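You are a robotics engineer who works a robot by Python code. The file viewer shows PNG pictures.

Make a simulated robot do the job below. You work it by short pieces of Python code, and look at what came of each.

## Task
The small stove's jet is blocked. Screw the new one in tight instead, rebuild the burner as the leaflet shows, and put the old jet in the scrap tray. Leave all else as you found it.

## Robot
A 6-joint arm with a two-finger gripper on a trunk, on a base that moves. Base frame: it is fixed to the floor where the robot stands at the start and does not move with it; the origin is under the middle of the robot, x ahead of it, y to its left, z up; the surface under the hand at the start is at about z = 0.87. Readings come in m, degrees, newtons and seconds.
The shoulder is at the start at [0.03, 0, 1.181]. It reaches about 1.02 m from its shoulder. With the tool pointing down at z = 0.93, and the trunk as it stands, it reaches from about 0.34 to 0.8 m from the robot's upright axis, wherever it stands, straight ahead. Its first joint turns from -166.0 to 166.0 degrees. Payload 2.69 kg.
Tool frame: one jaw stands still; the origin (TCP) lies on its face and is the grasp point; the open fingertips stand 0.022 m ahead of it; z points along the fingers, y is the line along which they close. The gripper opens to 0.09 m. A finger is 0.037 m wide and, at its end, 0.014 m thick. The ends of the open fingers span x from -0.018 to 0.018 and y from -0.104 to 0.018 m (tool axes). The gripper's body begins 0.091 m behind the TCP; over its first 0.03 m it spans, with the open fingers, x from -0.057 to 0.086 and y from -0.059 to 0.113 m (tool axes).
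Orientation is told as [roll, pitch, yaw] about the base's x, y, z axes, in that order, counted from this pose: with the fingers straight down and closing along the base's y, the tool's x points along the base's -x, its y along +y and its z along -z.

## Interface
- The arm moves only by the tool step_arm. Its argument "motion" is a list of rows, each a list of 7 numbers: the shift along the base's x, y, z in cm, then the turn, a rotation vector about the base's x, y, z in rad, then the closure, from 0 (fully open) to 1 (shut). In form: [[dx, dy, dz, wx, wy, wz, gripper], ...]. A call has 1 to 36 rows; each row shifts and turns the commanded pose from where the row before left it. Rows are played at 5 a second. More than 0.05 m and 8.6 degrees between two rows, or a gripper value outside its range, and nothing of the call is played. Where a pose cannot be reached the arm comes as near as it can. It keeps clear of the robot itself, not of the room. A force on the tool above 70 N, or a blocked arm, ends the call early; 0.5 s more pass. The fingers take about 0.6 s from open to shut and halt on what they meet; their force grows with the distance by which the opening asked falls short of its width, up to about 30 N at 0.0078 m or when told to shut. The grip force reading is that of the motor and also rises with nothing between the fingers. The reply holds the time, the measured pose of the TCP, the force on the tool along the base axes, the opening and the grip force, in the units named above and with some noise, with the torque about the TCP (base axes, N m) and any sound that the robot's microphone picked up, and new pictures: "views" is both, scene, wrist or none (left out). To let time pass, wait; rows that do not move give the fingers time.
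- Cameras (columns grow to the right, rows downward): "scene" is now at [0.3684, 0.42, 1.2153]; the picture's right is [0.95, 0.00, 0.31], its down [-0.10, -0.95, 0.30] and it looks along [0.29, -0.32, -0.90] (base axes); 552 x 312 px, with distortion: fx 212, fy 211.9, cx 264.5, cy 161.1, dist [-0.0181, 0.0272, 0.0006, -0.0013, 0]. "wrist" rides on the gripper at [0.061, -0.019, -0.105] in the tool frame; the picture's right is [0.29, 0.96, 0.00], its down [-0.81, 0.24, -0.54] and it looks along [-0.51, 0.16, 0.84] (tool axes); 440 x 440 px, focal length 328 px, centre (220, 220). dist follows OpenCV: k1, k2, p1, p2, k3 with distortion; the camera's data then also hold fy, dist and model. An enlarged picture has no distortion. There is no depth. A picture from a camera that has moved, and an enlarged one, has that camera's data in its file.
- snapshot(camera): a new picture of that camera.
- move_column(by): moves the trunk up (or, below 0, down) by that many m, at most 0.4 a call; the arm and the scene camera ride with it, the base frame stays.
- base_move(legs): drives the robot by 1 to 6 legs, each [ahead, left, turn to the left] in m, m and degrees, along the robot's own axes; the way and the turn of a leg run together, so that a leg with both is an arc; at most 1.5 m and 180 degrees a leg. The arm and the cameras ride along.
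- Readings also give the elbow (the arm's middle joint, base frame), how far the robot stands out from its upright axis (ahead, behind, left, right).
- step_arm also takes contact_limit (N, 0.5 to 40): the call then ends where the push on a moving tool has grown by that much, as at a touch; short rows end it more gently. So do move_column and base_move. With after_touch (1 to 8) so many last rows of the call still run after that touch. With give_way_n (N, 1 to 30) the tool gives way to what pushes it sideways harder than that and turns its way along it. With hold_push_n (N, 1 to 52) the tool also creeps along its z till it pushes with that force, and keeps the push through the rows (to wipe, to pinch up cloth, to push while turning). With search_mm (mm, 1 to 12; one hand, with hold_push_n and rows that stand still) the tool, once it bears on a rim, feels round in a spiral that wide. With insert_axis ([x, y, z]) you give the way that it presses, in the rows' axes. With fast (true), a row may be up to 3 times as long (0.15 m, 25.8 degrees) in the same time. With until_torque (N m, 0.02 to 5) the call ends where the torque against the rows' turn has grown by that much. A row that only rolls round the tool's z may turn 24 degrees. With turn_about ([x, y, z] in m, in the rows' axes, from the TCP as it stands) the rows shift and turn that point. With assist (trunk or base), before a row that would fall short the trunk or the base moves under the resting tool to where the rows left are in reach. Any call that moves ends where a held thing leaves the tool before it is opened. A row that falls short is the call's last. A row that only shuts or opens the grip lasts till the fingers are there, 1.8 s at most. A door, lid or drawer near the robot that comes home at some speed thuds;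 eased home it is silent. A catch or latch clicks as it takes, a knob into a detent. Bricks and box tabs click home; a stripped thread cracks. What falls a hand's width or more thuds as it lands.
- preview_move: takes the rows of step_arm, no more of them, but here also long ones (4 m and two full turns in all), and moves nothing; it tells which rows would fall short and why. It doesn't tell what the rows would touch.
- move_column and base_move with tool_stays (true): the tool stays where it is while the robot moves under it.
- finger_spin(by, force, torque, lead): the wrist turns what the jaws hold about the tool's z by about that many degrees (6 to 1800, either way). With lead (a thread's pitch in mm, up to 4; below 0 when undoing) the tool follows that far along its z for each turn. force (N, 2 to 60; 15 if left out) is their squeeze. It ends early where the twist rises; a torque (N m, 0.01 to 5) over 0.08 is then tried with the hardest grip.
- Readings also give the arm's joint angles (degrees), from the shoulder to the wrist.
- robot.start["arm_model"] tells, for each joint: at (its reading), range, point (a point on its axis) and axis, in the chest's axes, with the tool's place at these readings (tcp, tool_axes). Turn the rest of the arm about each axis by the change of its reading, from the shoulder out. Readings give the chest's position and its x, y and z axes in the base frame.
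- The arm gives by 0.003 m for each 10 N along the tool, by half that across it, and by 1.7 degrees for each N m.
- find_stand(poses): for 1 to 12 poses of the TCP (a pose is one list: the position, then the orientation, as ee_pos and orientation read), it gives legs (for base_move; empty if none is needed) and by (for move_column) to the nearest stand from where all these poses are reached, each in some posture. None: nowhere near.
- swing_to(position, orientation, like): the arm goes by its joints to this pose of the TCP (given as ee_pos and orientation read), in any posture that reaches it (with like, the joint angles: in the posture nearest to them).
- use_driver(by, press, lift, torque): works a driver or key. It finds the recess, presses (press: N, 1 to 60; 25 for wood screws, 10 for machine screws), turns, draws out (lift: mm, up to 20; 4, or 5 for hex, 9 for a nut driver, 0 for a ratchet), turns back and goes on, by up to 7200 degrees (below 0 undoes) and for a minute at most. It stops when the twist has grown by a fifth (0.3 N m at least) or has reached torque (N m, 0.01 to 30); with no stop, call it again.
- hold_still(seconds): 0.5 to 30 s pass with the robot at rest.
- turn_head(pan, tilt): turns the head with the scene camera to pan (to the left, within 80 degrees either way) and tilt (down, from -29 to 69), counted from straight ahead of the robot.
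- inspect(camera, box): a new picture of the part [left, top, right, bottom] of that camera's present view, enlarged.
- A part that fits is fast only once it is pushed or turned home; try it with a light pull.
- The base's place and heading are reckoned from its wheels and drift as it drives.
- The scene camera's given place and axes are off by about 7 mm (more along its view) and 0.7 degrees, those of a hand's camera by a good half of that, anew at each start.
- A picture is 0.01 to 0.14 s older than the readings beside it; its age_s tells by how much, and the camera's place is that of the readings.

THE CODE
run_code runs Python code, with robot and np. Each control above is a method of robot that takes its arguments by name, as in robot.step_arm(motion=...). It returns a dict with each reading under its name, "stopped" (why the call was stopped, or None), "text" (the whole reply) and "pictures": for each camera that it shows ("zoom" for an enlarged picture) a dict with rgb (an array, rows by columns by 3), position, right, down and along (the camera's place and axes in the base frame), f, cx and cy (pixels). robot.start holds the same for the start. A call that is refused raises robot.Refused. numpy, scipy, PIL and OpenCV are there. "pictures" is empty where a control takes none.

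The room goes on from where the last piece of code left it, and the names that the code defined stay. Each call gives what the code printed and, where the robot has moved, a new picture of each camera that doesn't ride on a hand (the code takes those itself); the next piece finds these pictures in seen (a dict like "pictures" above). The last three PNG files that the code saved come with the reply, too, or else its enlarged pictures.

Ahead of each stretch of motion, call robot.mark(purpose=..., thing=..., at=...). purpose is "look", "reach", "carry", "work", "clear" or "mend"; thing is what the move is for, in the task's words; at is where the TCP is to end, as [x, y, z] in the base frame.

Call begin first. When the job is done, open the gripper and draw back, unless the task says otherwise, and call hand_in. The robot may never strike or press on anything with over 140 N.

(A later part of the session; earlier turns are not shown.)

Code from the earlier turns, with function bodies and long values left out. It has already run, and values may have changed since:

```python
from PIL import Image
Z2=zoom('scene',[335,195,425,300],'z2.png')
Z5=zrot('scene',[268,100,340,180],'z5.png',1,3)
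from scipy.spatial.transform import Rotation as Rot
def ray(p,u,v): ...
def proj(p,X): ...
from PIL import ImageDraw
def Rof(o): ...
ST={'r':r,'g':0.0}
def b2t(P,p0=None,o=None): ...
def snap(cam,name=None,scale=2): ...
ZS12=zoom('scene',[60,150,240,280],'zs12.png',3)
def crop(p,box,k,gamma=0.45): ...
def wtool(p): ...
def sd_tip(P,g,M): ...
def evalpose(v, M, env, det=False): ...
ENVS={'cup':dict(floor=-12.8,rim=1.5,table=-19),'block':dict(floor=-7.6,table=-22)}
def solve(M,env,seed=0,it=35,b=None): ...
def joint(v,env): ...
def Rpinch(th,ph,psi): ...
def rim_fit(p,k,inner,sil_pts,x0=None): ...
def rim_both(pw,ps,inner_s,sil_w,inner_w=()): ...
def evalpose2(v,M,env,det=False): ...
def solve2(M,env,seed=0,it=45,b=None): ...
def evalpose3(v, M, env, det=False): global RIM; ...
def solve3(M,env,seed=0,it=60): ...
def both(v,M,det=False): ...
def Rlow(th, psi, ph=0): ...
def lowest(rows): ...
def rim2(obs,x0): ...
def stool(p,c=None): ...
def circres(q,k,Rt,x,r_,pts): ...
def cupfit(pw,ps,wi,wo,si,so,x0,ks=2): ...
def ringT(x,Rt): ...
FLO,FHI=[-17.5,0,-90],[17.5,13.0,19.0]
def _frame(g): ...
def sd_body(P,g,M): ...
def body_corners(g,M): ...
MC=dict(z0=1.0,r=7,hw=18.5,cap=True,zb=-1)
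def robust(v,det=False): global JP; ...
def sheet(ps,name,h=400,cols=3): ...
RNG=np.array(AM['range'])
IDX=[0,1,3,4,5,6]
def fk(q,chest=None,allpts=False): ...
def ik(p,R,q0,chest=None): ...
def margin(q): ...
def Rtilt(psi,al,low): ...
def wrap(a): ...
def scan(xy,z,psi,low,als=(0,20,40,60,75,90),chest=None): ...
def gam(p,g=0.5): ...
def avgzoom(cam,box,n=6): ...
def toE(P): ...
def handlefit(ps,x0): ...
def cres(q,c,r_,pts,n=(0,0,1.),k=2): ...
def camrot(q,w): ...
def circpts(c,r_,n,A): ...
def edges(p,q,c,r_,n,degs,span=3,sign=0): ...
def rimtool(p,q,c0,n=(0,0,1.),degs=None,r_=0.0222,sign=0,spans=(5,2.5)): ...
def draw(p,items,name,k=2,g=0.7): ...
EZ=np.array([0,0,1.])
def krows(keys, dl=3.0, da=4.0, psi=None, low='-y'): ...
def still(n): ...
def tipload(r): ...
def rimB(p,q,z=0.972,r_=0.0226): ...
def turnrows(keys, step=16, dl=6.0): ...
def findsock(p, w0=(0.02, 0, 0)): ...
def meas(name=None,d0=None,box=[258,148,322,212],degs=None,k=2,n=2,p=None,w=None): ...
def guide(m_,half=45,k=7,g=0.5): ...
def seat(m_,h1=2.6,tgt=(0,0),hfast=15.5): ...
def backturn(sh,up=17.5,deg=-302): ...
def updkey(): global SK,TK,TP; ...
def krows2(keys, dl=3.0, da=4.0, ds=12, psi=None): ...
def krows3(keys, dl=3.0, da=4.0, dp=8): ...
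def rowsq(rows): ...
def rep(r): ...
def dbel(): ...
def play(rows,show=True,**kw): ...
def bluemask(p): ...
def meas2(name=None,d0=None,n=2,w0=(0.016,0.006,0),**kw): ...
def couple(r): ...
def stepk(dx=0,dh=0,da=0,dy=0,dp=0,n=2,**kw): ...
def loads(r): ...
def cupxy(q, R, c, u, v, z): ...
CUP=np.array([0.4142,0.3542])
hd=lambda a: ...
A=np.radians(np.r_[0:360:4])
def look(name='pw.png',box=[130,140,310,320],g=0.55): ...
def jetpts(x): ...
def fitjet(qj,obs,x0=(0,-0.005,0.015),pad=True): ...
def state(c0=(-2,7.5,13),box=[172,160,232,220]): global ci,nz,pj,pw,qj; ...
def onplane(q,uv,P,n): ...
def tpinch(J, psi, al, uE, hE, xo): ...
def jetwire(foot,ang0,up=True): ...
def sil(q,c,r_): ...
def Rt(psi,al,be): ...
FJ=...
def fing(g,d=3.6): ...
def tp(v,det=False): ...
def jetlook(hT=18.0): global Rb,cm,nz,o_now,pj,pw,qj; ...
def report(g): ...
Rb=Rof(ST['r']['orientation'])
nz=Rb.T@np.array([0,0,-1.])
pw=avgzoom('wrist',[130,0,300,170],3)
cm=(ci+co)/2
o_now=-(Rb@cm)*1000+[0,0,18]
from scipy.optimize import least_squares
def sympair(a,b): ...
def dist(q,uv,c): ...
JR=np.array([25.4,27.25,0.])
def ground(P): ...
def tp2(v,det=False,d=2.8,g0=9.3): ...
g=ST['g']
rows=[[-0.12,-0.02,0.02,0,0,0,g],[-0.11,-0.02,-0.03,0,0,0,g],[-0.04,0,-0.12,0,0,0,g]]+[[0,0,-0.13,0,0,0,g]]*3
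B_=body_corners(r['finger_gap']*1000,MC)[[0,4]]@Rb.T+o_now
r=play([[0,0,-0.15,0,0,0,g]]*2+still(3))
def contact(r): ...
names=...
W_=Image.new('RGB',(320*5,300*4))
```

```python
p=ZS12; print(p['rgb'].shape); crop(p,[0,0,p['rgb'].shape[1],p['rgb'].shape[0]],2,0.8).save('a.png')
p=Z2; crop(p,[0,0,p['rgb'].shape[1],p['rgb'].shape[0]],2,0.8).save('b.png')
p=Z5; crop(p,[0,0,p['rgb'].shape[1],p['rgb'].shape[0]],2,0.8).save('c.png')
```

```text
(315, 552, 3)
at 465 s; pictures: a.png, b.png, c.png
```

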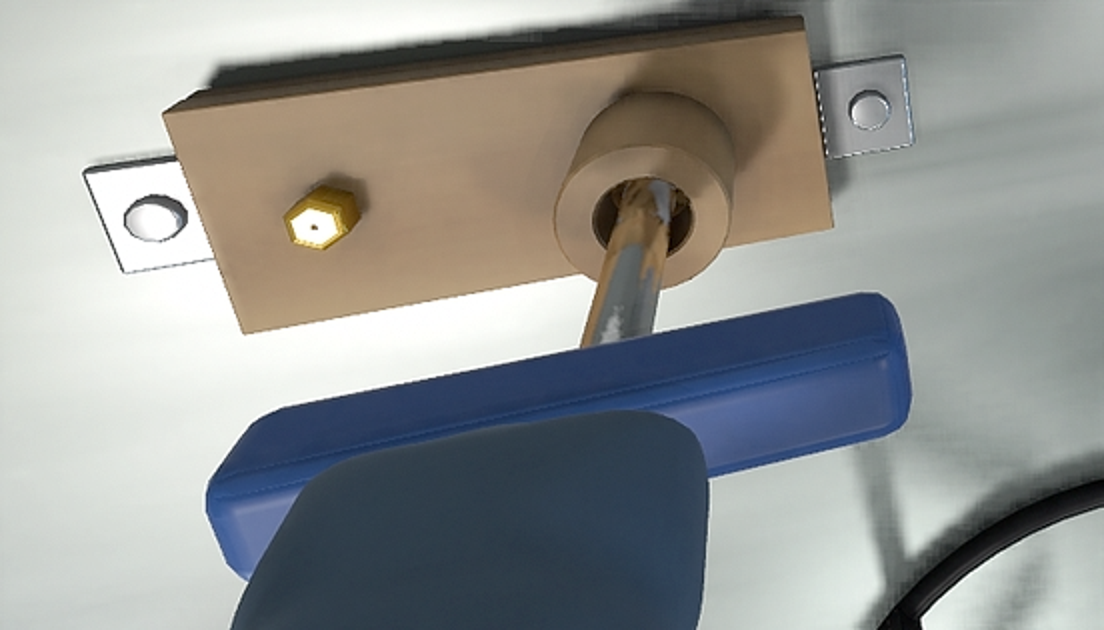

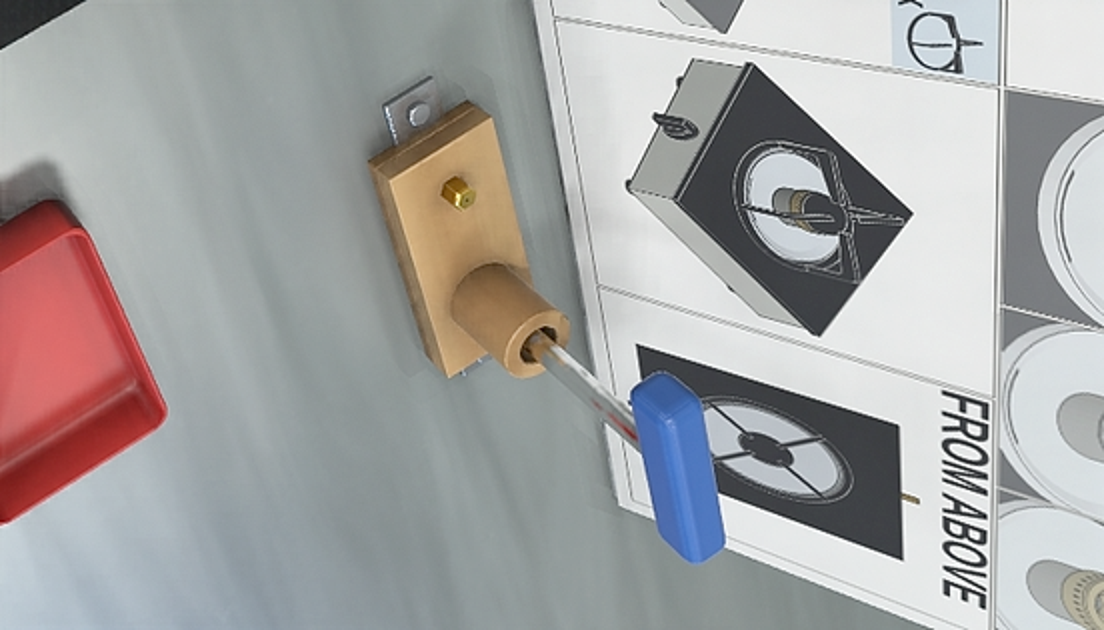

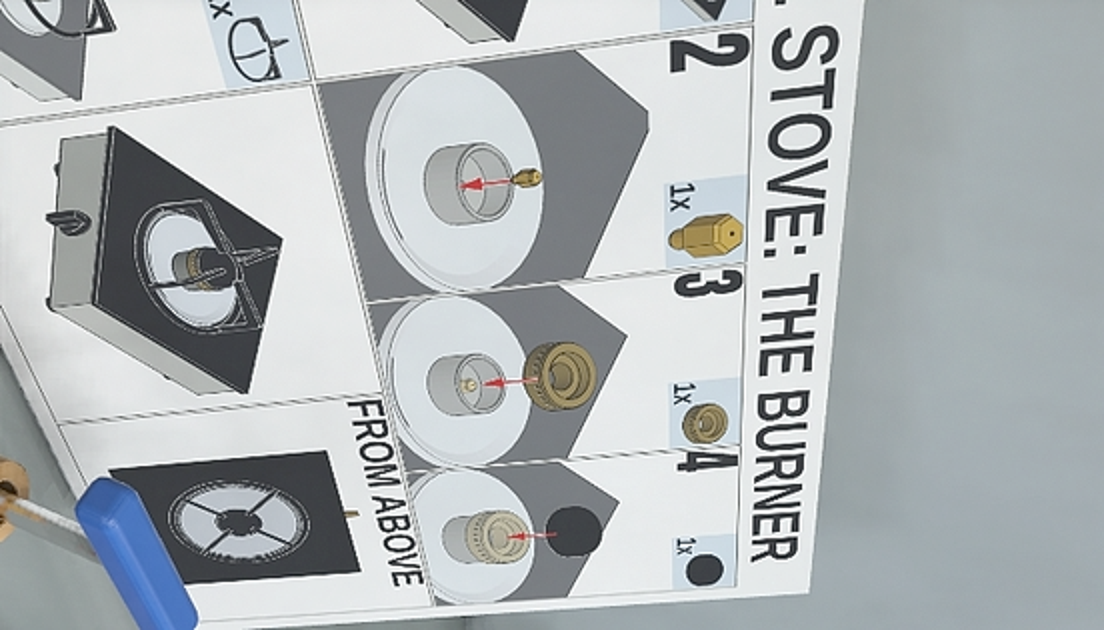

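```python
import linecache
keys=sorted([k for k in linecache.cache if k.startswith('code')],key=lambda k:int(k[4:]))
print(len(keys))
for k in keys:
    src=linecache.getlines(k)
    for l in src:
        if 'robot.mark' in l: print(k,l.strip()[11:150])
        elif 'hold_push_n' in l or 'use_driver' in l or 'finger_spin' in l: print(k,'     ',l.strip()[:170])
```

```text
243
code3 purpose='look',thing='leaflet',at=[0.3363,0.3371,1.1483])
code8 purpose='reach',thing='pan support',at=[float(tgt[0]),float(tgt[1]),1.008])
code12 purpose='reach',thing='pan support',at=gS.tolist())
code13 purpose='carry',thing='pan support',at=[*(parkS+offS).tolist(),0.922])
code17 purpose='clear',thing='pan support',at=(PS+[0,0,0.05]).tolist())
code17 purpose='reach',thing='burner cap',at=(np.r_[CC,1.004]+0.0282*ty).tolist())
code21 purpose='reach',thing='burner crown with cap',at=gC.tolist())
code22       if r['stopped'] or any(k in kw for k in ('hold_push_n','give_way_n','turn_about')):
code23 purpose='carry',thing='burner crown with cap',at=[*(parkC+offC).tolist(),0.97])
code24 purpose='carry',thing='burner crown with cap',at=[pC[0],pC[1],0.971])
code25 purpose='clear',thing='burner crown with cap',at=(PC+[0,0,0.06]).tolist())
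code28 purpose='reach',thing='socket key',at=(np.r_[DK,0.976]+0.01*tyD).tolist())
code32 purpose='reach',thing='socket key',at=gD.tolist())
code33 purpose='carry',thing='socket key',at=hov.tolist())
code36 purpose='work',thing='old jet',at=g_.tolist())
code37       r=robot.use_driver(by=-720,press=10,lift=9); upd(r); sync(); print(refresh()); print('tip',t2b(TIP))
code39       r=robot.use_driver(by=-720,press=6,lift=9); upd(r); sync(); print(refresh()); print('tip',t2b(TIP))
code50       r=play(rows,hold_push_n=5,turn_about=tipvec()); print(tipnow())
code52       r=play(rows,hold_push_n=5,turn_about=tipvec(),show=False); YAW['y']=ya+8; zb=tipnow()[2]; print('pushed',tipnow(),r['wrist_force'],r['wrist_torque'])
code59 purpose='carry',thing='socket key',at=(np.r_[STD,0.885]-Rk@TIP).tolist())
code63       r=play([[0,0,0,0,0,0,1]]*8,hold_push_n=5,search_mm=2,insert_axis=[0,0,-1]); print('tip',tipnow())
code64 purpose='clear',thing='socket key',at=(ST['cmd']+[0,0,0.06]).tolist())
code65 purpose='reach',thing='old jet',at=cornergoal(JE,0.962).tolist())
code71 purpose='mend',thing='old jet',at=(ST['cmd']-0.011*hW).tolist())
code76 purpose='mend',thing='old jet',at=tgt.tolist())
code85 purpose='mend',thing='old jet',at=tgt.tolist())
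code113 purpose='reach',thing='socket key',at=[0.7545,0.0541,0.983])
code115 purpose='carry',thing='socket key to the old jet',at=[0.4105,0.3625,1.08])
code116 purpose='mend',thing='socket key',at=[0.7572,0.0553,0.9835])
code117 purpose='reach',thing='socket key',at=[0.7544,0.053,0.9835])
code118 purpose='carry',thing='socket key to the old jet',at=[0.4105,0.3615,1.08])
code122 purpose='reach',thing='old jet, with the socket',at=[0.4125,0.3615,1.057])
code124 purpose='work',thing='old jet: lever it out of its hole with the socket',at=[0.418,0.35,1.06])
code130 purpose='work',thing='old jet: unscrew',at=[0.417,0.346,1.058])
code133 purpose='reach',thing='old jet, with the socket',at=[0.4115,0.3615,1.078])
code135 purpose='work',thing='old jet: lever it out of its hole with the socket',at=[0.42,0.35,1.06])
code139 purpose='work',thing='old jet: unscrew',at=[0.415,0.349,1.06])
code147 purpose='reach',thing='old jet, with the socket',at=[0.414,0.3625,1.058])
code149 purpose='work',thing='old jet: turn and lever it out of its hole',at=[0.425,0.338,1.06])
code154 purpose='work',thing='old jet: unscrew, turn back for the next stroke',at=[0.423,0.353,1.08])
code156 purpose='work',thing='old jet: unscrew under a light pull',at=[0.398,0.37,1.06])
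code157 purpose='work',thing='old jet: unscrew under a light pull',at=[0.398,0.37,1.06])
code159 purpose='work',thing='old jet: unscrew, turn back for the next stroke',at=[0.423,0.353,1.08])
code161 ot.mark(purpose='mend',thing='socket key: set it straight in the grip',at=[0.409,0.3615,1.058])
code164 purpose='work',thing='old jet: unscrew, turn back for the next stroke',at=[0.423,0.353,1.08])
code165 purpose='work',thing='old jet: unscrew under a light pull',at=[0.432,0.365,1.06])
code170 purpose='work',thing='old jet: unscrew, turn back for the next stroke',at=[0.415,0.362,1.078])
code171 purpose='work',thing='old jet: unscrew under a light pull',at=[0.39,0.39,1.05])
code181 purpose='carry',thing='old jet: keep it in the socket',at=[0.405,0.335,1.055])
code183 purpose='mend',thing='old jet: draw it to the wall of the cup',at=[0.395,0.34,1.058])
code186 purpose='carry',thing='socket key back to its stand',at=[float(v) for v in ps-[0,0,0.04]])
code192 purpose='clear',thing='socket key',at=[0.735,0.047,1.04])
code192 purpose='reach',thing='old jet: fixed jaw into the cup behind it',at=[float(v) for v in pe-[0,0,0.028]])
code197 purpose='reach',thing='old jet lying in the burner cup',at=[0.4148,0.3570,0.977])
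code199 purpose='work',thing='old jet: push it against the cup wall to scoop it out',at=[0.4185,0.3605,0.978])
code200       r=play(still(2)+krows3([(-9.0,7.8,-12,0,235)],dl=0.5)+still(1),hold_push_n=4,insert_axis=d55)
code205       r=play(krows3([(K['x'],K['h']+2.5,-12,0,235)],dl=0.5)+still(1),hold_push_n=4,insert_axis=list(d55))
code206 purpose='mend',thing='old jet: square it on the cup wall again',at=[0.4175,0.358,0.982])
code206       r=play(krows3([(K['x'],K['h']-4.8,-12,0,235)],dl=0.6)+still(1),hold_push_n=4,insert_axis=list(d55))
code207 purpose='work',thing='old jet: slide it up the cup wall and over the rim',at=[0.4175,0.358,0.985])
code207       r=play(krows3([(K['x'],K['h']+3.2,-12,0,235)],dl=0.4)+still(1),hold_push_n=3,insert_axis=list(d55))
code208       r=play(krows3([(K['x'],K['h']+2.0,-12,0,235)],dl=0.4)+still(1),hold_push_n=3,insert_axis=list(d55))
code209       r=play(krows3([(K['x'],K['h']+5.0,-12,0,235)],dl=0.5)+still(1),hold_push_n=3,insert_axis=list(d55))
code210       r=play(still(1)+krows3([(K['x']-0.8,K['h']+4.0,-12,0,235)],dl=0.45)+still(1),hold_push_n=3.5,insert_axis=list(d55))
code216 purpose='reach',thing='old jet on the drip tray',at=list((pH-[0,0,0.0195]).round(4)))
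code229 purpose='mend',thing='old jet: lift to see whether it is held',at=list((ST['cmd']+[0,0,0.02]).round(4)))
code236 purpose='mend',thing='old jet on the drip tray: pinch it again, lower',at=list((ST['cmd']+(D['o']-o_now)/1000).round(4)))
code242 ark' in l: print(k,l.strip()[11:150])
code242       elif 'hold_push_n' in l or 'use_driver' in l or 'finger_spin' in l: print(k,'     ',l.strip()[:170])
at 465 s; pictures: none, as the robot has not moved
```

```python
print(RNG.tolist(),IDX)
qn=np.array(ST['r']['joint angles']); p,R,P=fk(qn,allpts=True); print([((x-p)@R*1000).round(0) for x in P[3:]])
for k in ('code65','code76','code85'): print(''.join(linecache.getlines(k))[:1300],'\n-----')
```

```text
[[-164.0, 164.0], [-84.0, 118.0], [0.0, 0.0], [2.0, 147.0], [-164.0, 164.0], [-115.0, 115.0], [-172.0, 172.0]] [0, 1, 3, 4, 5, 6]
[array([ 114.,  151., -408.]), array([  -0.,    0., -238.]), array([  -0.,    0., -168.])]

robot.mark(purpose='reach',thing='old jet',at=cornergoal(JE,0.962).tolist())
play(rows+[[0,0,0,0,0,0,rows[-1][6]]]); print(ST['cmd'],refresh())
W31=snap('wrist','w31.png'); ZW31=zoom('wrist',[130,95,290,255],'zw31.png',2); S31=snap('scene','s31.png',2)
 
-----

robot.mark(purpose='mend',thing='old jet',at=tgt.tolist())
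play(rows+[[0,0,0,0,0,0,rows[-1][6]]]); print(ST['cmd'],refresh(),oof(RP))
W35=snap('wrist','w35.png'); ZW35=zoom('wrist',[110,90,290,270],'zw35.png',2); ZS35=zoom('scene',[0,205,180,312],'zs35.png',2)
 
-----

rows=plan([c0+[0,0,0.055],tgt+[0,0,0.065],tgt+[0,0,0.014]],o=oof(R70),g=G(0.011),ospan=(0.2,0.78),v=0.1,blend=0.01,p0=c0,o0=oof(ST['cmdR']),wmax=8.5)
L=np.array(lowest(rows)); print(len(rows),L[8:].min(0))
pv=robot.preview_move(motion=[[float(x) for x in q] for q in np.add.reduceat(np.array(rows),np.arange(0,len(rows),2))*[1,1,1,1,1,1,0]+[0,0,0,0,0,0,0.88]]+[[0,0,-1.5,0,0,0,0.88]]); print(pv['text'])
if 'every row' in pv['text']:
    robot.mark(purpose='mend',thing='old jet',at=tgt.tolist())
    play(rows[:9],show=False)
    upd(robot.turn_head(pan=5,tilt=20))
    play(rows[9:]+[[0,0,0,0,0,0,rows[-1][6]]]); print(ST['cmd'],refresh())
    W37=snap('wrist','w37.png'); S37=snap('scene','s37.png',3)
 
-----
at 465 s; pictures: none, as the robot has not moved
```

```python
NJ=np.array([0.7209,0.1076,0.8936]); JT=np.array([-0.0145,-0.005,0.003])
def iks(p,R,chest=None):
    az=np.degrees(np.arctan2(p[1],p[0]-0.03)); out=[]
    for j5,j6,j7 in [(0,60,0),(90,60,0),(-90,60,0),(0,-40,0),(0,60,150),(0,60,-150),(90,60,120),(-90,60,-120),(90,60,-120),(-90,60,120)]:
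        q,e=ik(p,R,[-az,50,0,80,j5,j6,j7],chest)
        if e<0.05:
            q=(q+180)%360-180
            for q_ in (q,np.r_[q[:4],wrap(q[4]+180),-q[5],wrap(q[6]+180)]):
                if margin(q_)>0 and not any(np.abs(q_-o).max()<2 for o in out): out.append(q_)
    return out
for psi in (-80,-66,-40,-15,5,24,45,65):
    R=Rlow(72,psi,9)
    print(psi,'block',[q.round(0).astype(int).tolist() for q in iks(NJ-R@JT,R)])
for psi in (-120,-90,-66,-40,-15,5,24,45,65,90,114,140,180,204):
    R=Rlow(72,psi,9)
    print(psi,'cup',[q.round(0).astype(int).tolist() for q in iks(np.r_[CUP,0.976]-R@JT,R)])
print(Rlow(72,24,9)[2])
```

```text
-80 block [[-27, 87, 0, 38, -64, 95, -60], [-27, 87, 0, 38, 116, -95, 120]]
-66 block [[-28, 77, 0, 61, -73, 81, -52], [-28, 77, 0, 61, 107, -81, 128]]
-40 block [[-26, 67, 0, 88, -101, 65, -35], [-26, 67, 0, 88, 79, -65, 145]]
-15 block [[-20, 62, 0, 104, -138, 62, -19], [-20, 62, 0, 104, 42, -62, 161]]
5 block [[-12, 61, 0, 110, 10, -63, 169]]
24 block [[-3, 61, 0, 108, 160, 62, -6]]
45 block [[5, 63, 0, 100, 127, 61, 4]]
65 block [[9, 68, 0, 86, 99, 66, 18], [9, 68, 0, 86, -81, -66, -162]]
-120 cup []
-90 cup [[-56, 70, 0, 62, -33, 114, -34], [-56, 70, 0, 62, 147, -114, 146]]
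-66 cup [[-62, 62, 0, 80, -47, 98, -37], [-62, 62, 0, 80, 133, -98, 143]]
-40 cup [[-67, 55, 0, 100, -65, 82, -34], [-67, 55, 0, 100, 115, -82, 146]]
-15 cup [[-68, 49, 0, 118, -90, 72, -23], [-68, 49, 0, 118, 90, -72, 157]]
5 cup [[-65, 46, 0, 131, -116, 71, -12], [-65, 46, 0, 131, 64, -71, 168]]
24 cup [[-57, 45, 0, 140, -145, 76, -6]]
45 cup [[-43, 45, 0, 144, 1, -81, 171]]
65 cup [[-29, 45, 0, 140, 148, 77, -12], [-29, 45, 0, 140, -32, -77, 168]]
90 cup [[-19, 46, 0, 128, 110, 70, -4]]
114 cup [[-17, 51, 0, 112, 81, 74, 9], [-17, 51, 0, 112, -99, -74, -171]]
140 cup [[-20, 57, 0, 92, 58, 87, 17], [-20, 57, 0, 92, -122, -87, -163]]
180 cup [[-30, 70, 0, 62, 34, 113, 16], [-30, 70, 0, 62, -146, -113, -164]]
204 cup []
[ 0.9393  0.1564 -0.3052]
at 465 s; pictures: none, as the robot has not moved
```

```python
def padpose(J,f,xo,h,c=0,lean=0):
    # tool origin (tray frame, mm) with the pad's edge h high, facing f, c from a jet's flat at J
    R=Rtilt(f+180,lean,'-y'); E=np.array([J[0],J[1],h])-hd(f)*(5+c); return E-R@np.array([xo,0,19.5]),R
def rowsto(o0,R0_,poses,dl=2.5,da=6,g=None):
    rows=[]; o,R=np.array(o0,float),R0_
    for o1,R1 in poses:
        rv=Rot.from_matrix(R1@R.T).as_rotvec(); E0=o+R@[0,0,19.5]; E1_=o1+R1@[0,0,19.5]
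        N=max(1,int(np.ceil(max(np.linalg.norm(E1_-E0)/dl,np.degrees(np.linalg.norm(rv))/da)-1e-6))); Ra=R
        for i in range(1,N+1):
            Rn=Rot.from_rotvec(rv*i/N).as_matrix()@Ra; on=E0+(E1_-E0)*i/N-Rn@[0,0,19.5]
            rows.append([*((on-o)/10),*(rv/N),ST['g'] if g is None else g]); o,R=on,Rn
    return rows
robot.mark(purpose='mend',thing='old jet: set the jaw behind it to slide it off the drip tray',at=[0.4425,0.3905,0.9815])
Rc=ST['cmdR'].copy(); o_c=o_now+[0,0,-3.0]     # commanded: 3 mm of preload
P1=padpose(JR,313,9.5,8.0,c=2.0)
rows=rowsto(o_c,Rc,[(o_now+[0.5,0.6,1.5],Rc),P1],dl=4.5,da=7.5)
print(len(rows),rowsq(rows)[-1].round(0))
r=play(rows+still(1))
D=dict(o=P1[0]); jetlook(); report(r['finger_gap']*1000)
```

```text
7 [-44.  39.   0.  99.  -0.  42.   1.]
t: 467.3 | ee_pos: [0.4421, 0.3947, 0.9787] | orientation: [0.0, 0.1, 43.3] | wrist_force: [-0.5, 0.7, -0.5] | wrist_torque: [-0.03, -0.01, -0.01] | finger_gap: 0.0088 | finger_force: 0.1 | joint angles: [-43.8, 39.2, 0.0, 98.9, 0.0, 41.8, 0.6]
   > joints allow a turn about the tool's z of: [170.0, -170.0]
[ 46.6441 -10.504    7.9349] [ 46.3842 -10.4895   7.5761] 0.09821458435947672 0.06360306360918278
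tool origin [26.6389 39.5797 25.5969] wanted [27.5739 38.8485 27.5   ]
fixed jaw low 6.0 (vs ground -1.0) | body low 26.4 (vs ground 20.8) | capsule centre [24.9 24.9 24.9 24.9 24.9] cup 4.3
jet to pad 3.0 to tip 7.0 jet foot in tool [ 9.3 -8.1 25.6]
at 467 s; pictures: scene, o2.png
```

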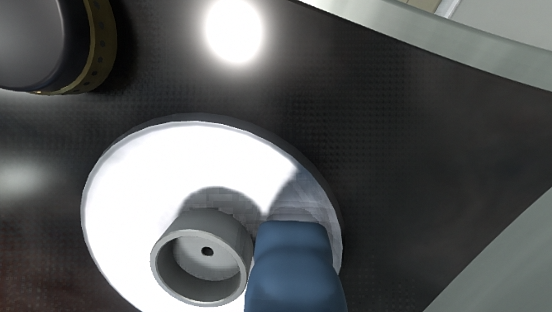

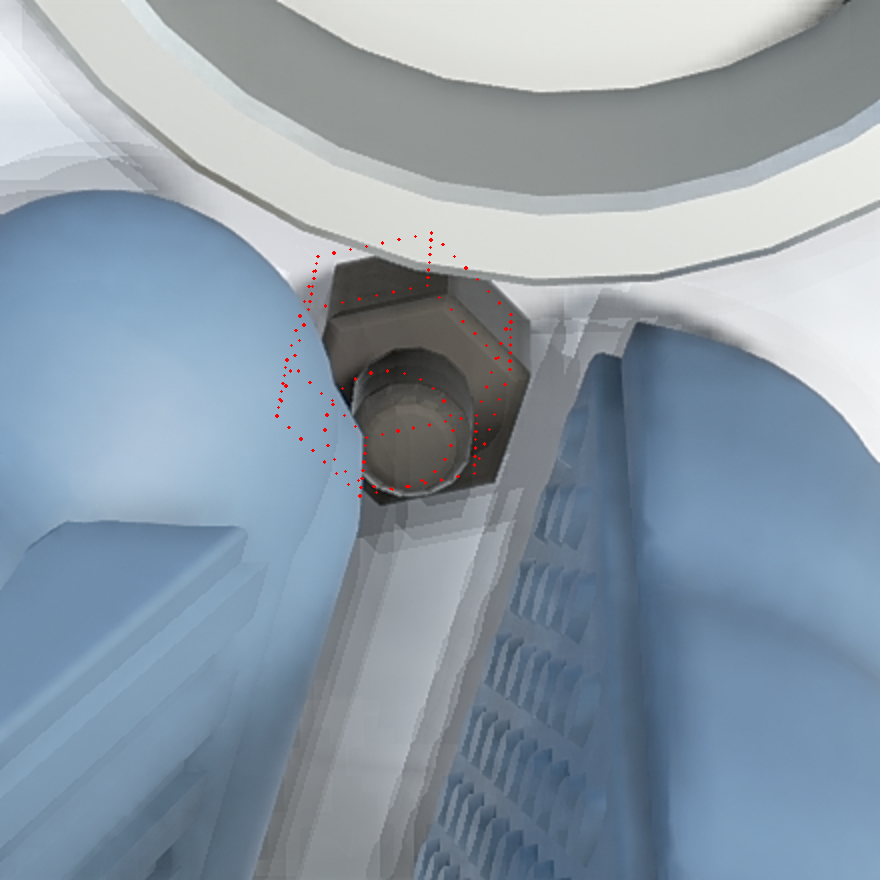

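```python
robot.mark(purpose='carry',thing='old jet: slide it off the drip tray to the back edge of the stove',at=[0.451,0.394,0.979])
J0=np.array([25.5,28.4]); hh=o_now[2]-19.5
poses=[padpose(J0+[0.6,-0.5],314,8.7,hh),padpose(J0+[5.5,-0.6],335,8.7,hh),padpose(J0+[13,2.4],360,8.7,hh),padpose(J0+[19,7.5],388,8.7,hh)]
rows=rowsto(o_now,ST['cmdR'].copy(),poses,dl=3,da=7.5)
o=o_now.copy(); R=ST['cmdR'].copy()
for w_ in rows:
    o=o+np.array(w_[:3])*10; R=Rot.from_rotvec(w_[3:6]).as_matrix()@R; F_=FJ@R.T+o; rr=np.hypot(F_[:,0],F_[:,1]); print('%.1f/%.1f'%(rr.min(),rr.max()),end=' ')
r=play(rows+still(1),contact_limit=5)
w=snap('wrist','w.png',2)
```

```text
30.5/67.8 30.2/67.4 30.2/66.6 30.2/65.7 29.5/65.5 28.9/65.9 28.8/66.1 29.2/66.2 30.1/66.1 31.4/65.6 33.2/65.0 35.5/64.1 38.2/63.1 t: 470.3 | ee_pos: [0.4522, 0.3965, 0.9782] | orientation: [0.2, 0.2, 118.1] | wrist_force: [0.4, -0.2, -1.2] | wrist_torque: [0.0, -0.01, -0.04] | finger_gap: 0.0088 | finger_force: 0.2 | joint angles: [-43.3, 40.0, 0.0, 97.1, -0.1, 42.9, -74.8]
   > joints allow a turn about the tool's z of: [240.0, -90.0]
at 470 s; pictures: scene, w.png
```

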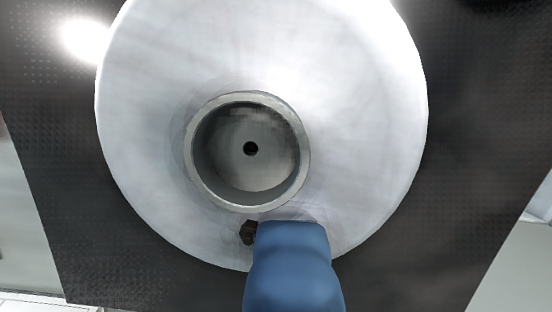

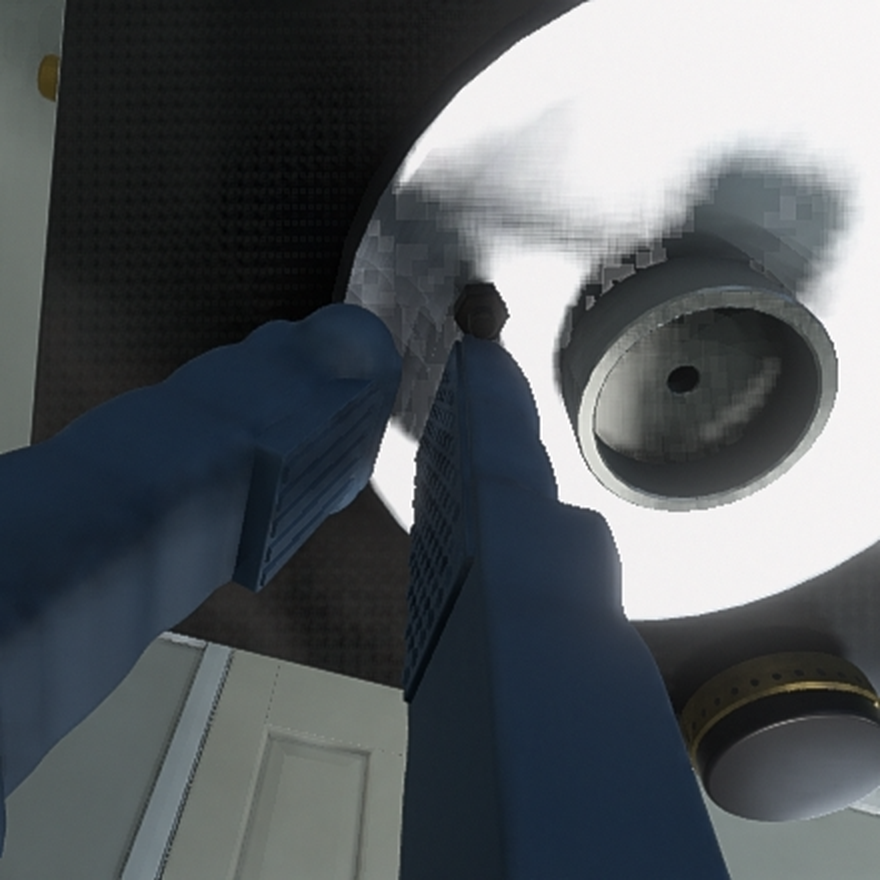

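```python
def cupfit(box,degs=np.r_[0:360:5],spans=(9,5,3,2.5)):
    global pw,cm,Rb,nz,o_now
    Rb=Rof(ST['r']['orientation']); nz=Rb.T@np.array([0,0,-1.])
    pw=avgzoom('wrist',box,3); q=wtool(pw); c0=b2t([CUP[0],CUP[1],0.9715])
    ci,res,Ei=rimtool(pw,q,c0,n=nz,degs=degs,r_=0.0228,spans=spans); co,res2,Eo=rimtool(pw,q,ci,n=nz,degs=degs,r_=0.0262,spans=(5,3,2.5)); print((c0*1000).round(1),(ci*1000).round(1),(co*1000).round(1),round(res,2),round(res2,2))
    cm=(ci+co)/2; o_now=-(Rb@cm)*1000+[0,0,18]
    draw(pw,[(proj(q,circpts(ci,0.0228,nz,A)),'red'),(proj(q,circpts(co,0.0262,nz,A)),'yellow'),(proj(q,circpts(cm+nz*0.014,0.00385,nz,A)),'lime')],'o.png',2,0.6); print('origin',o_now.round(1))
cupfit([260,110,440,290])
pj=avgzoom('wrist',[215,130,265,180],4); crop(pj,[0,0,440,440],2,0.5).save('pj.png'); qj=wtool(pj)
```

```text
[18.9 51.7  6.9] [18.2 52.8  7. ] [18.7 52.3  6.9] 0.08 0.05
origin [37.6 41.  24.8]
at 470 s; pictures: o.png, pj.png
```

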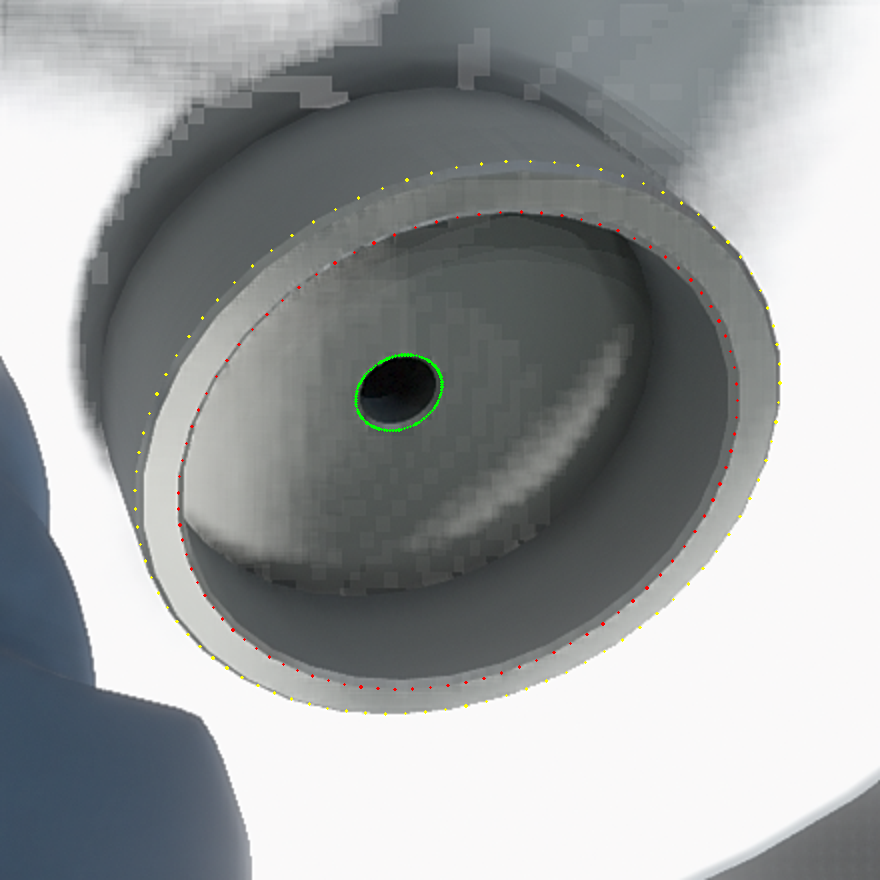

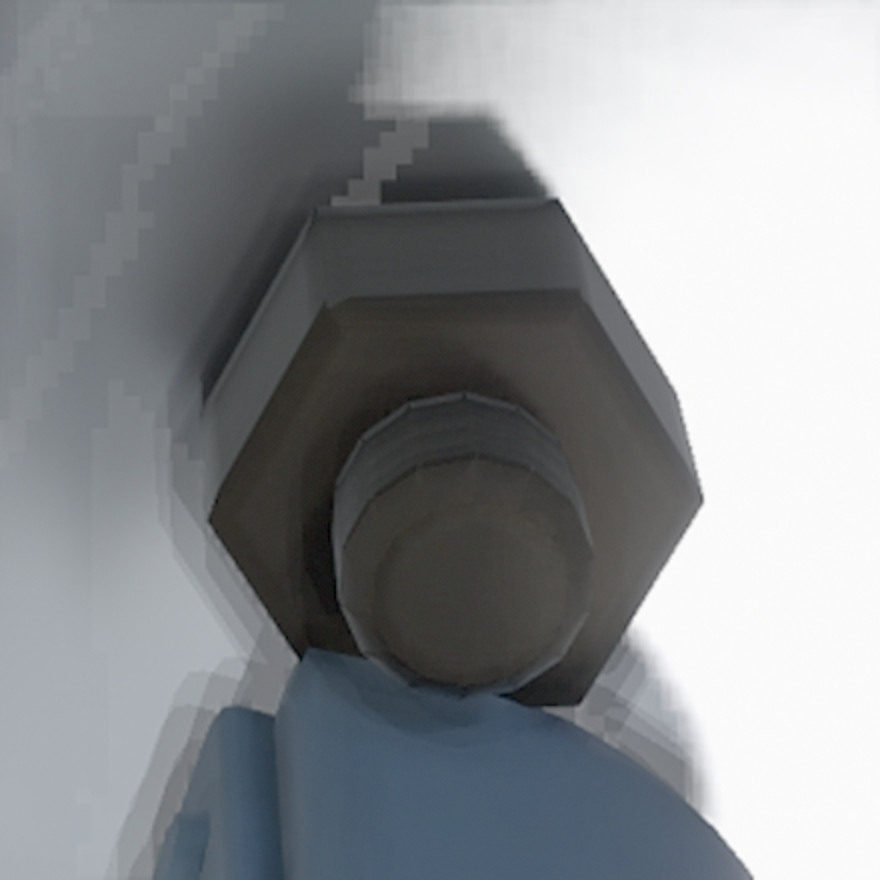

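```python
def fitup(qj,px,ks,extra=None,h0=7.5):
    # px: picture points (2x) of the upper hexagon's corners, ks their indices; returns foot in the tray frame, corner heading
    def f(x,sg):
        a=np.radians(x[3]+sg*60*np.array(ks)); P=np.c_[x[0]+5.774*np.cos(a),x[1]+5.774*np.sin(a),x[2]+h0+0*a]
        return (proj(qj,(P-o_now)@Rb/1000)*2-np.array(px)).ravel()
    o,d=ray(qj,*(np.mean(px,0)/2)); X=(o+d*0.14)*1000@Rb.T+o_now
    s=min((least_squares(f,[X[0],X[1],0,a0],args=(sg,)) for sg in (1,-1) for a0 in (0,90,180,270)),key=lambda s:s.cost)
    return s.x,np.abs(s.fun).max()
x,e=fitup(qj,[(208,519),(326,303),(580,289),(704,498),(579,705)],[0,1,2,3,4]); print(x.round(2),x[3]%60,e,'r',np.hypot(*x[:2]),'az',np.degrees(np.arctan2(x[1],x[0])),'tool',((x[:3]-o_now)@Rb).round(1))
```

```text
[ 44.06  20.49   1.03 407.48] 47.47947422754913 3.845714967547792 r 48.58995337914079 az 24.93814758417297 tool [21.1  4.  23.8]
at 470 s; pictures: none, as the robot has not moved
```

```python
JR=np.r_[x[:2],0]; JPt=jetwire(np.zeros(3),x[3]%60)*1000
hh=o_now[2]-19.5
poses=[padpose(JR,26,24.5,hh,c=-7),padpose(JR,25,24.5,hh-1.5,c=1.6),padpose(JR,25,19,hh-2.2,c=1.8),padpose(JR,25,3,hh-2.2,c=1.6)]
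rows=rowsto(o_now,ST['cmdR'].copy(),poses,dl=5,da=7.5)
o=o_now.copy(); R=ST['cmdR'].copy()
for w_ in rows:
    o=o+np.array(w_[:3])*10; R=Rot.from_rotvec(w_[3:6]).as_matrix()@R; F_=FJ@R.T+o; rr=np.hypot(F_[:,0],F_[:,1]); print('%.1f/%.1f'%(rr.min(),rr.max()),end=' ')
r=play(rows+still(1),contact_limit=5)
cupfit([230,110,410,290],degs=np.r_[-150:60:5])
pj=avgzoom('wrist',[170,145,250,225],4); qj=wtool(pj); draw(pj,[(proj(qj,(JPt+JR-o_now)@Rb/1000),'red')],'o2.png',2,0.6)
print(poses[-1][0])
```

```text
38.1/65.2 33.9/62.2 29.8/59.4 29.2/57.4 28.8/55.5 28.9/52.9 28.9/50.6 28.9/48.5 29.0/46.7 t: 472.5 | ee_pos: [0.4498, 0.3766, 0.9759] | orientation: [0.0, 0.3, 115.0] | wrist_force: [1.9, 3.9, -0.1] | wrist_torque: [0.02, 0.0, -0.01] | finger_gap: 0.0088 | finger_force: 0.0 | joint angles: [-42.0, 38.6, 0.0, 100.3, -0.3, 40.8, -72.8]
   > joints allow a turn about the tool's z of: [240.0, -100.0]
[ 4.9 40.9  5.1] [ 6.9 39.3  2. ] [ 18.5  16.2 -33.5] 0.1 0.06
origin [19.8 23.2  2.2]
[36.8101 20.4171 22.6168]
at 473 s; pictures: scene, o.png, o2.png
```

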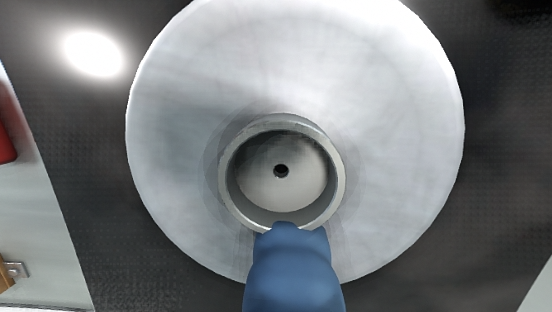

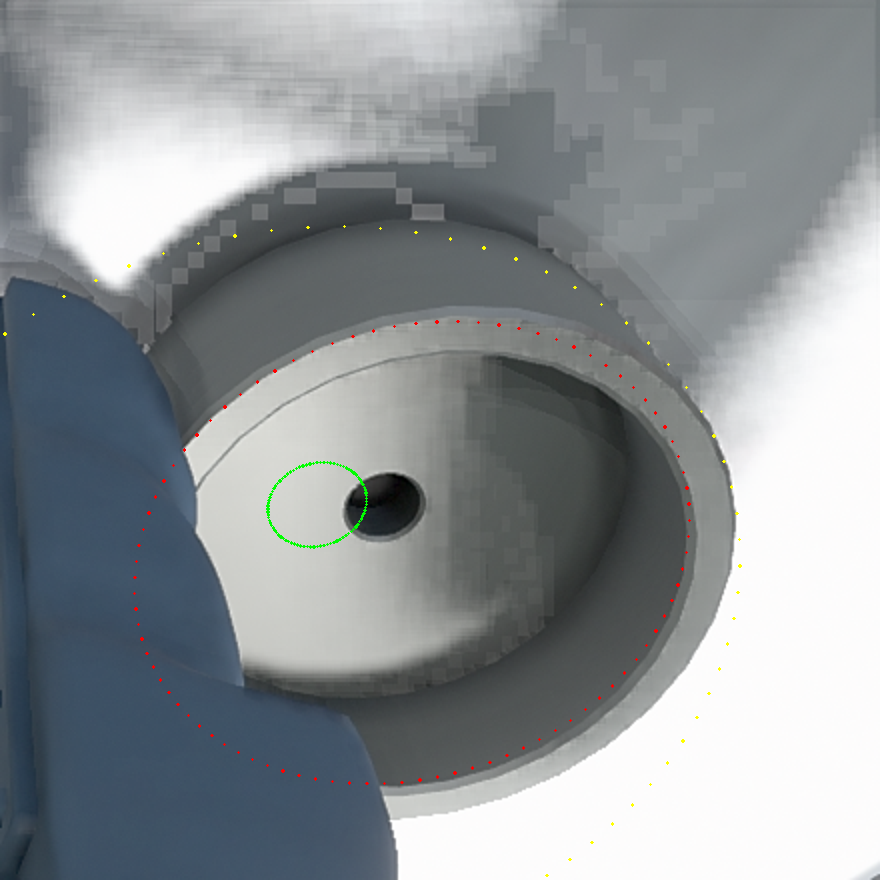

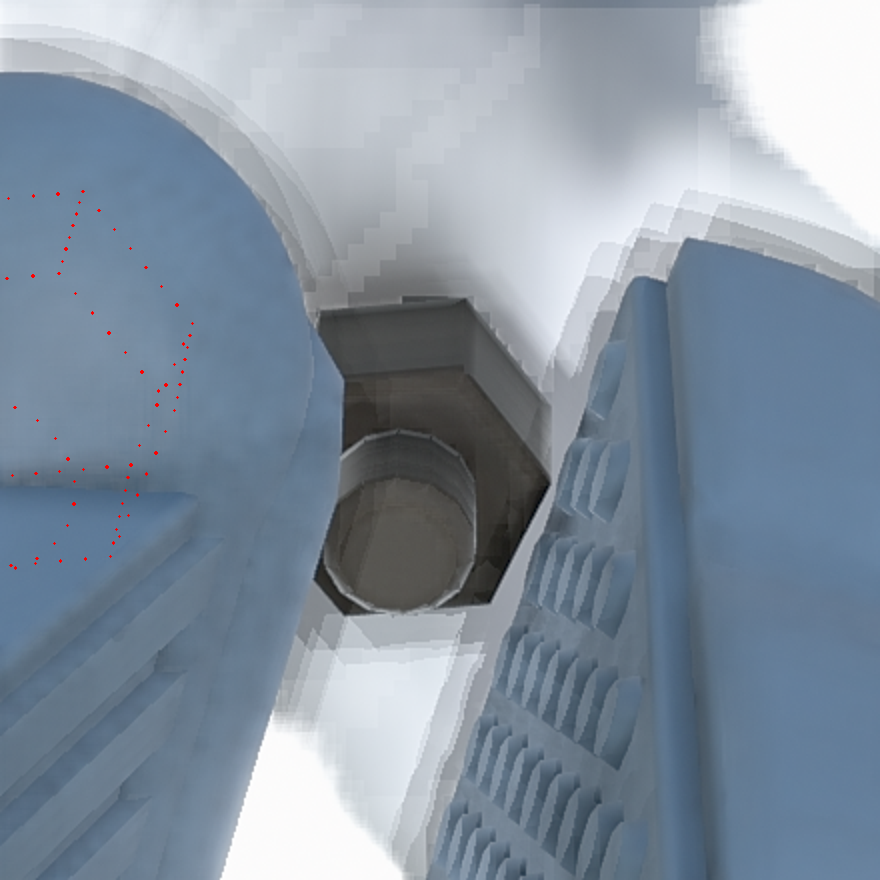

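```python
c=ST['cmd'].copy(); u=hd(25); sd=hd(-65)
pts=[(0,0,0),(8,0,2.5),(17,0.3,4),(23,2.8,4),(28,5.8,4),(32,6.5,4),(38,6.5,4)]
rows=[]
for a,b in zip(pts[:-1],pts[1:]):
    d=np.array(b)-np.array(a); N=int(np.ceil(np.linalg.norm(d)/4.6))
    rows+=[[*((u*d[0]+EZ*d[1]+sd*d[2])/N/10),0,0,0,ST['g']]]*N
r=play(rows+still(1),contact_limit=8)
w=snap('wrist','w.png',2)
pj=avgzoom('wrist',[150,120,270,240],4); qj=wtool(pj); crop(pj,[0,0,440,440],2,0.45).save('pj.png')
```

```text
t: 475.3 | ee_pos: [0.4862, 0.3875, 0.9822] | orientation: [0.1, 0.3, 115.0] | wrist_force: [-0.4, -0.1, -0.1] | wrist_torque: [0.01, 0.01, 0.0] | finger_gap: 0.0088 | finger_force: 0.0 | joint angles: [-40.5, 41.9, 0.0, 92.6, -0.3, 45.5, -74.3]
   > joints allow a turn about the tool's z of: [240.0, -90.0]
at 475 s; pictures: scene, w.png, pj.png
```

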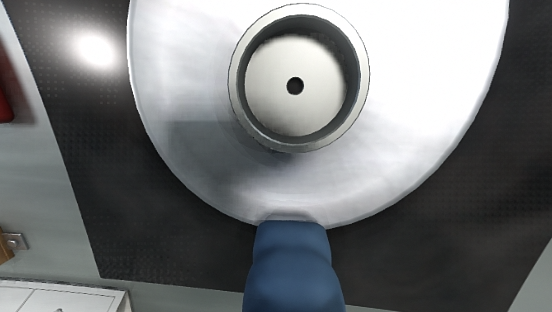

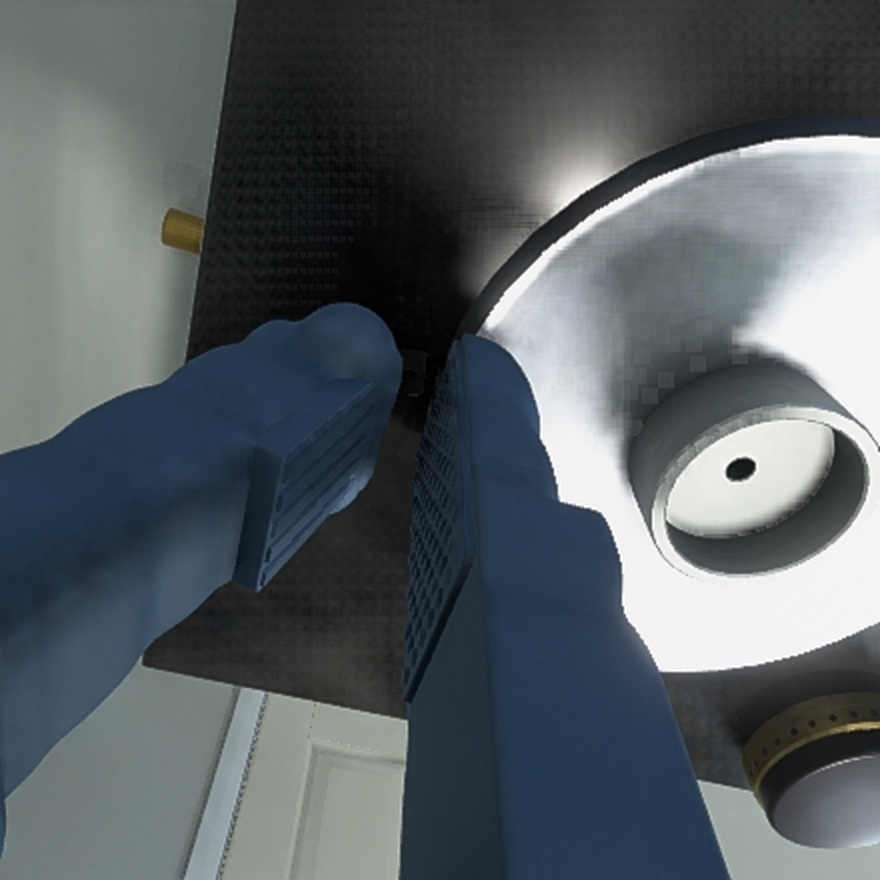

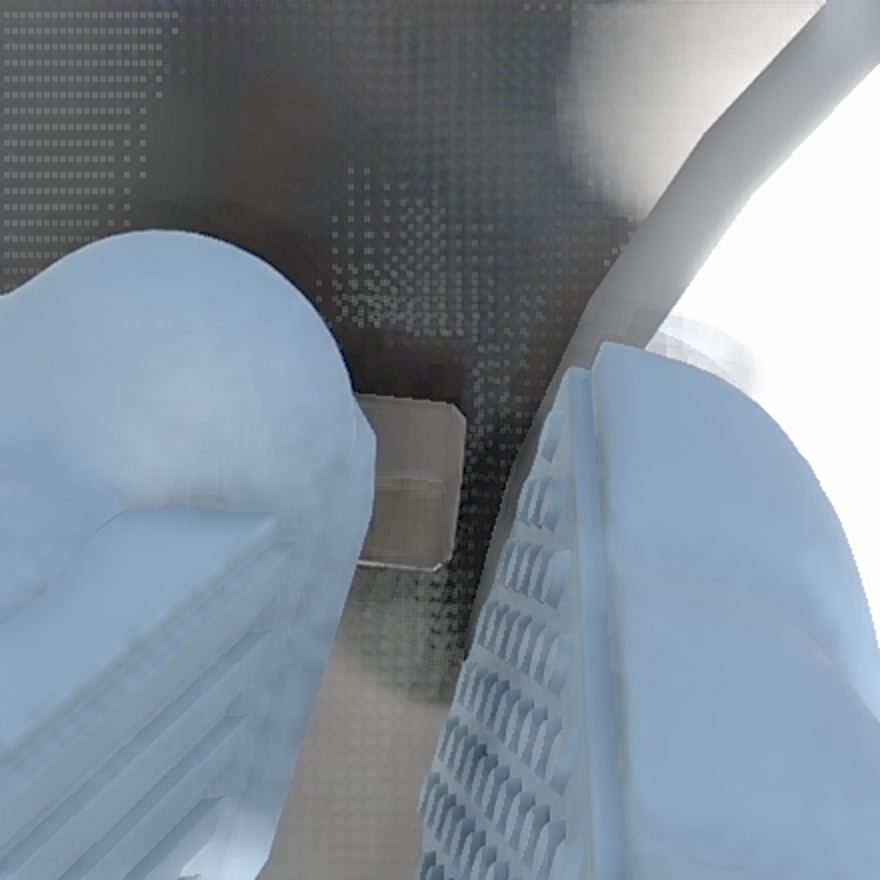

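```python
g=ST['g']
o_,d_=ray(qj,455/2,520/2); X=o_+d_*(0.0215-o_[2])/d_[2]; print('head edge in tool',X*1000)
rows=[[*((u*5+sd*2+EZ*0.7)/10),0,0,0,g],[*((u*4.8+sd*2)/10),0,0,0,g]]+[[0,0,-0.13,0,0,0,g]]*6
r=play(rows+still(1),contact_limit=2.5)
pj=avgzoom('wrist',[150,120,270,240],4); qj=wtool(pj); crop(pj,[0,0,440,440],2,0.45).save('pj.png')
```

```text
head edge in tool [ 1.153  -2.5559 21.5   ]
t: 477.0 | ee_pos: [0.498, 0.3893, 0.981] | orientation: [0.0, 0.3, 115.0] | wrist_force: [-0.5, -0.2, 0.4] | wrist_torque: [0.0, 0.0, -0.01] | finger_gap: 0.0088 | finger_force: 0.1 | joint angles: [-39.8, 42.9, 0.0, 90.6, -0.3, 46.4, -75.0] | stopped: stopped in row 6: the force on the tool changed by as much as was asked; the commanded pose now lies on the row's line, as far along as the tool got
   > joints allow a turn about the tool's z of: [240.0, -90.0]
   > stopped in row 6: the force on the tool changed by as much as was asked; the commanded pose now lies on the row's line, as far along as the tool got
at 477 s; pictures: scene, pj.png
```

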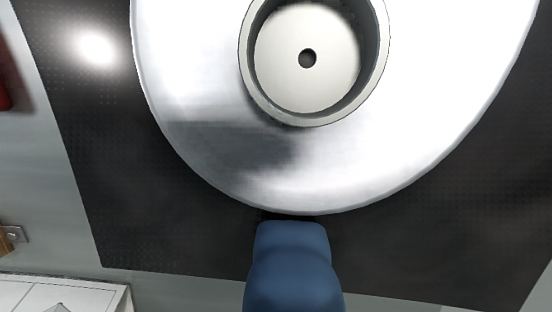

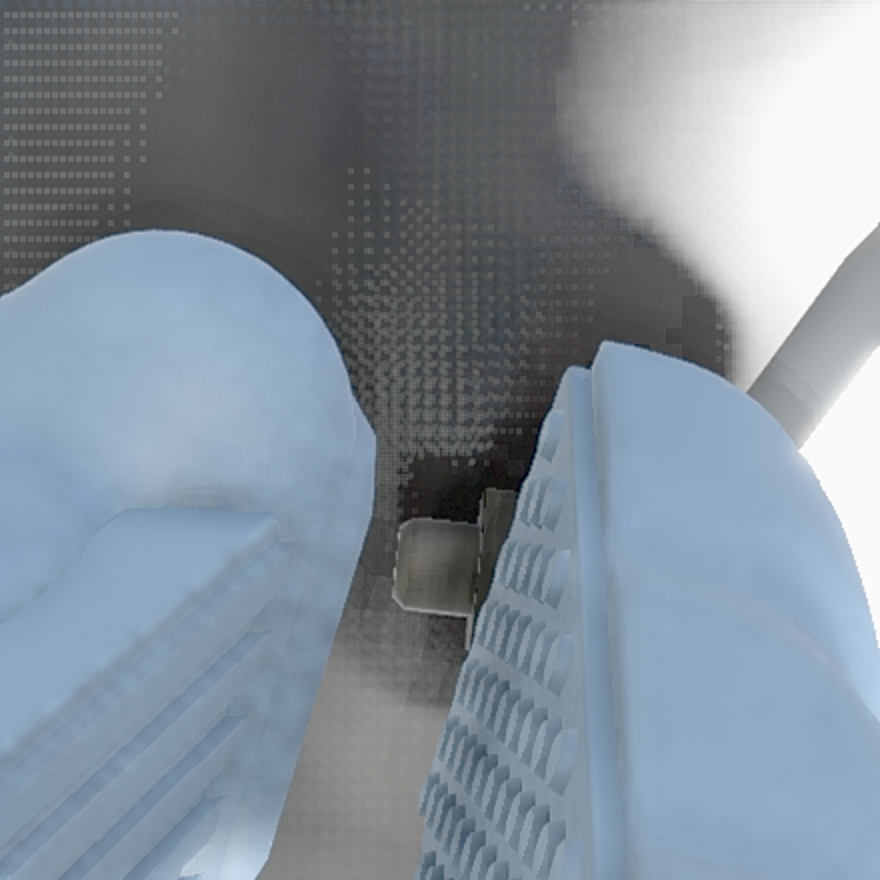

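```python
rows=still(1)+[[*(hd(28)*0.3),0,0,0,g]]*8+still(1)
r=play(rows,hold_push_n=3)
pj=avgzoom('wrist',[150,120,270,240],4); qj=wtool(pj); crop(pj,[0,0,440,440],2,0.45).save('pj.png')
```

```text
t: 479.3 | ee_pos: [0.5176, 0.3995, 0.9846] | orientation: [0.2, 0.3, 115.0] | wrist_force: [-1.6, -1.2, 3.2] | wrist_torque: [0.01, 0.05, 0.0] | finger_gap: 0.0088 | finger_force: 0.1 | joint angles: [-39.4, 45.5, 0.0, 84.9, -0.3, 49.7, -75.4]
   > joints allow a turn about the tool's z of: [240.0, -90.0]
at 479 s; pictures: scene, pj.png
```

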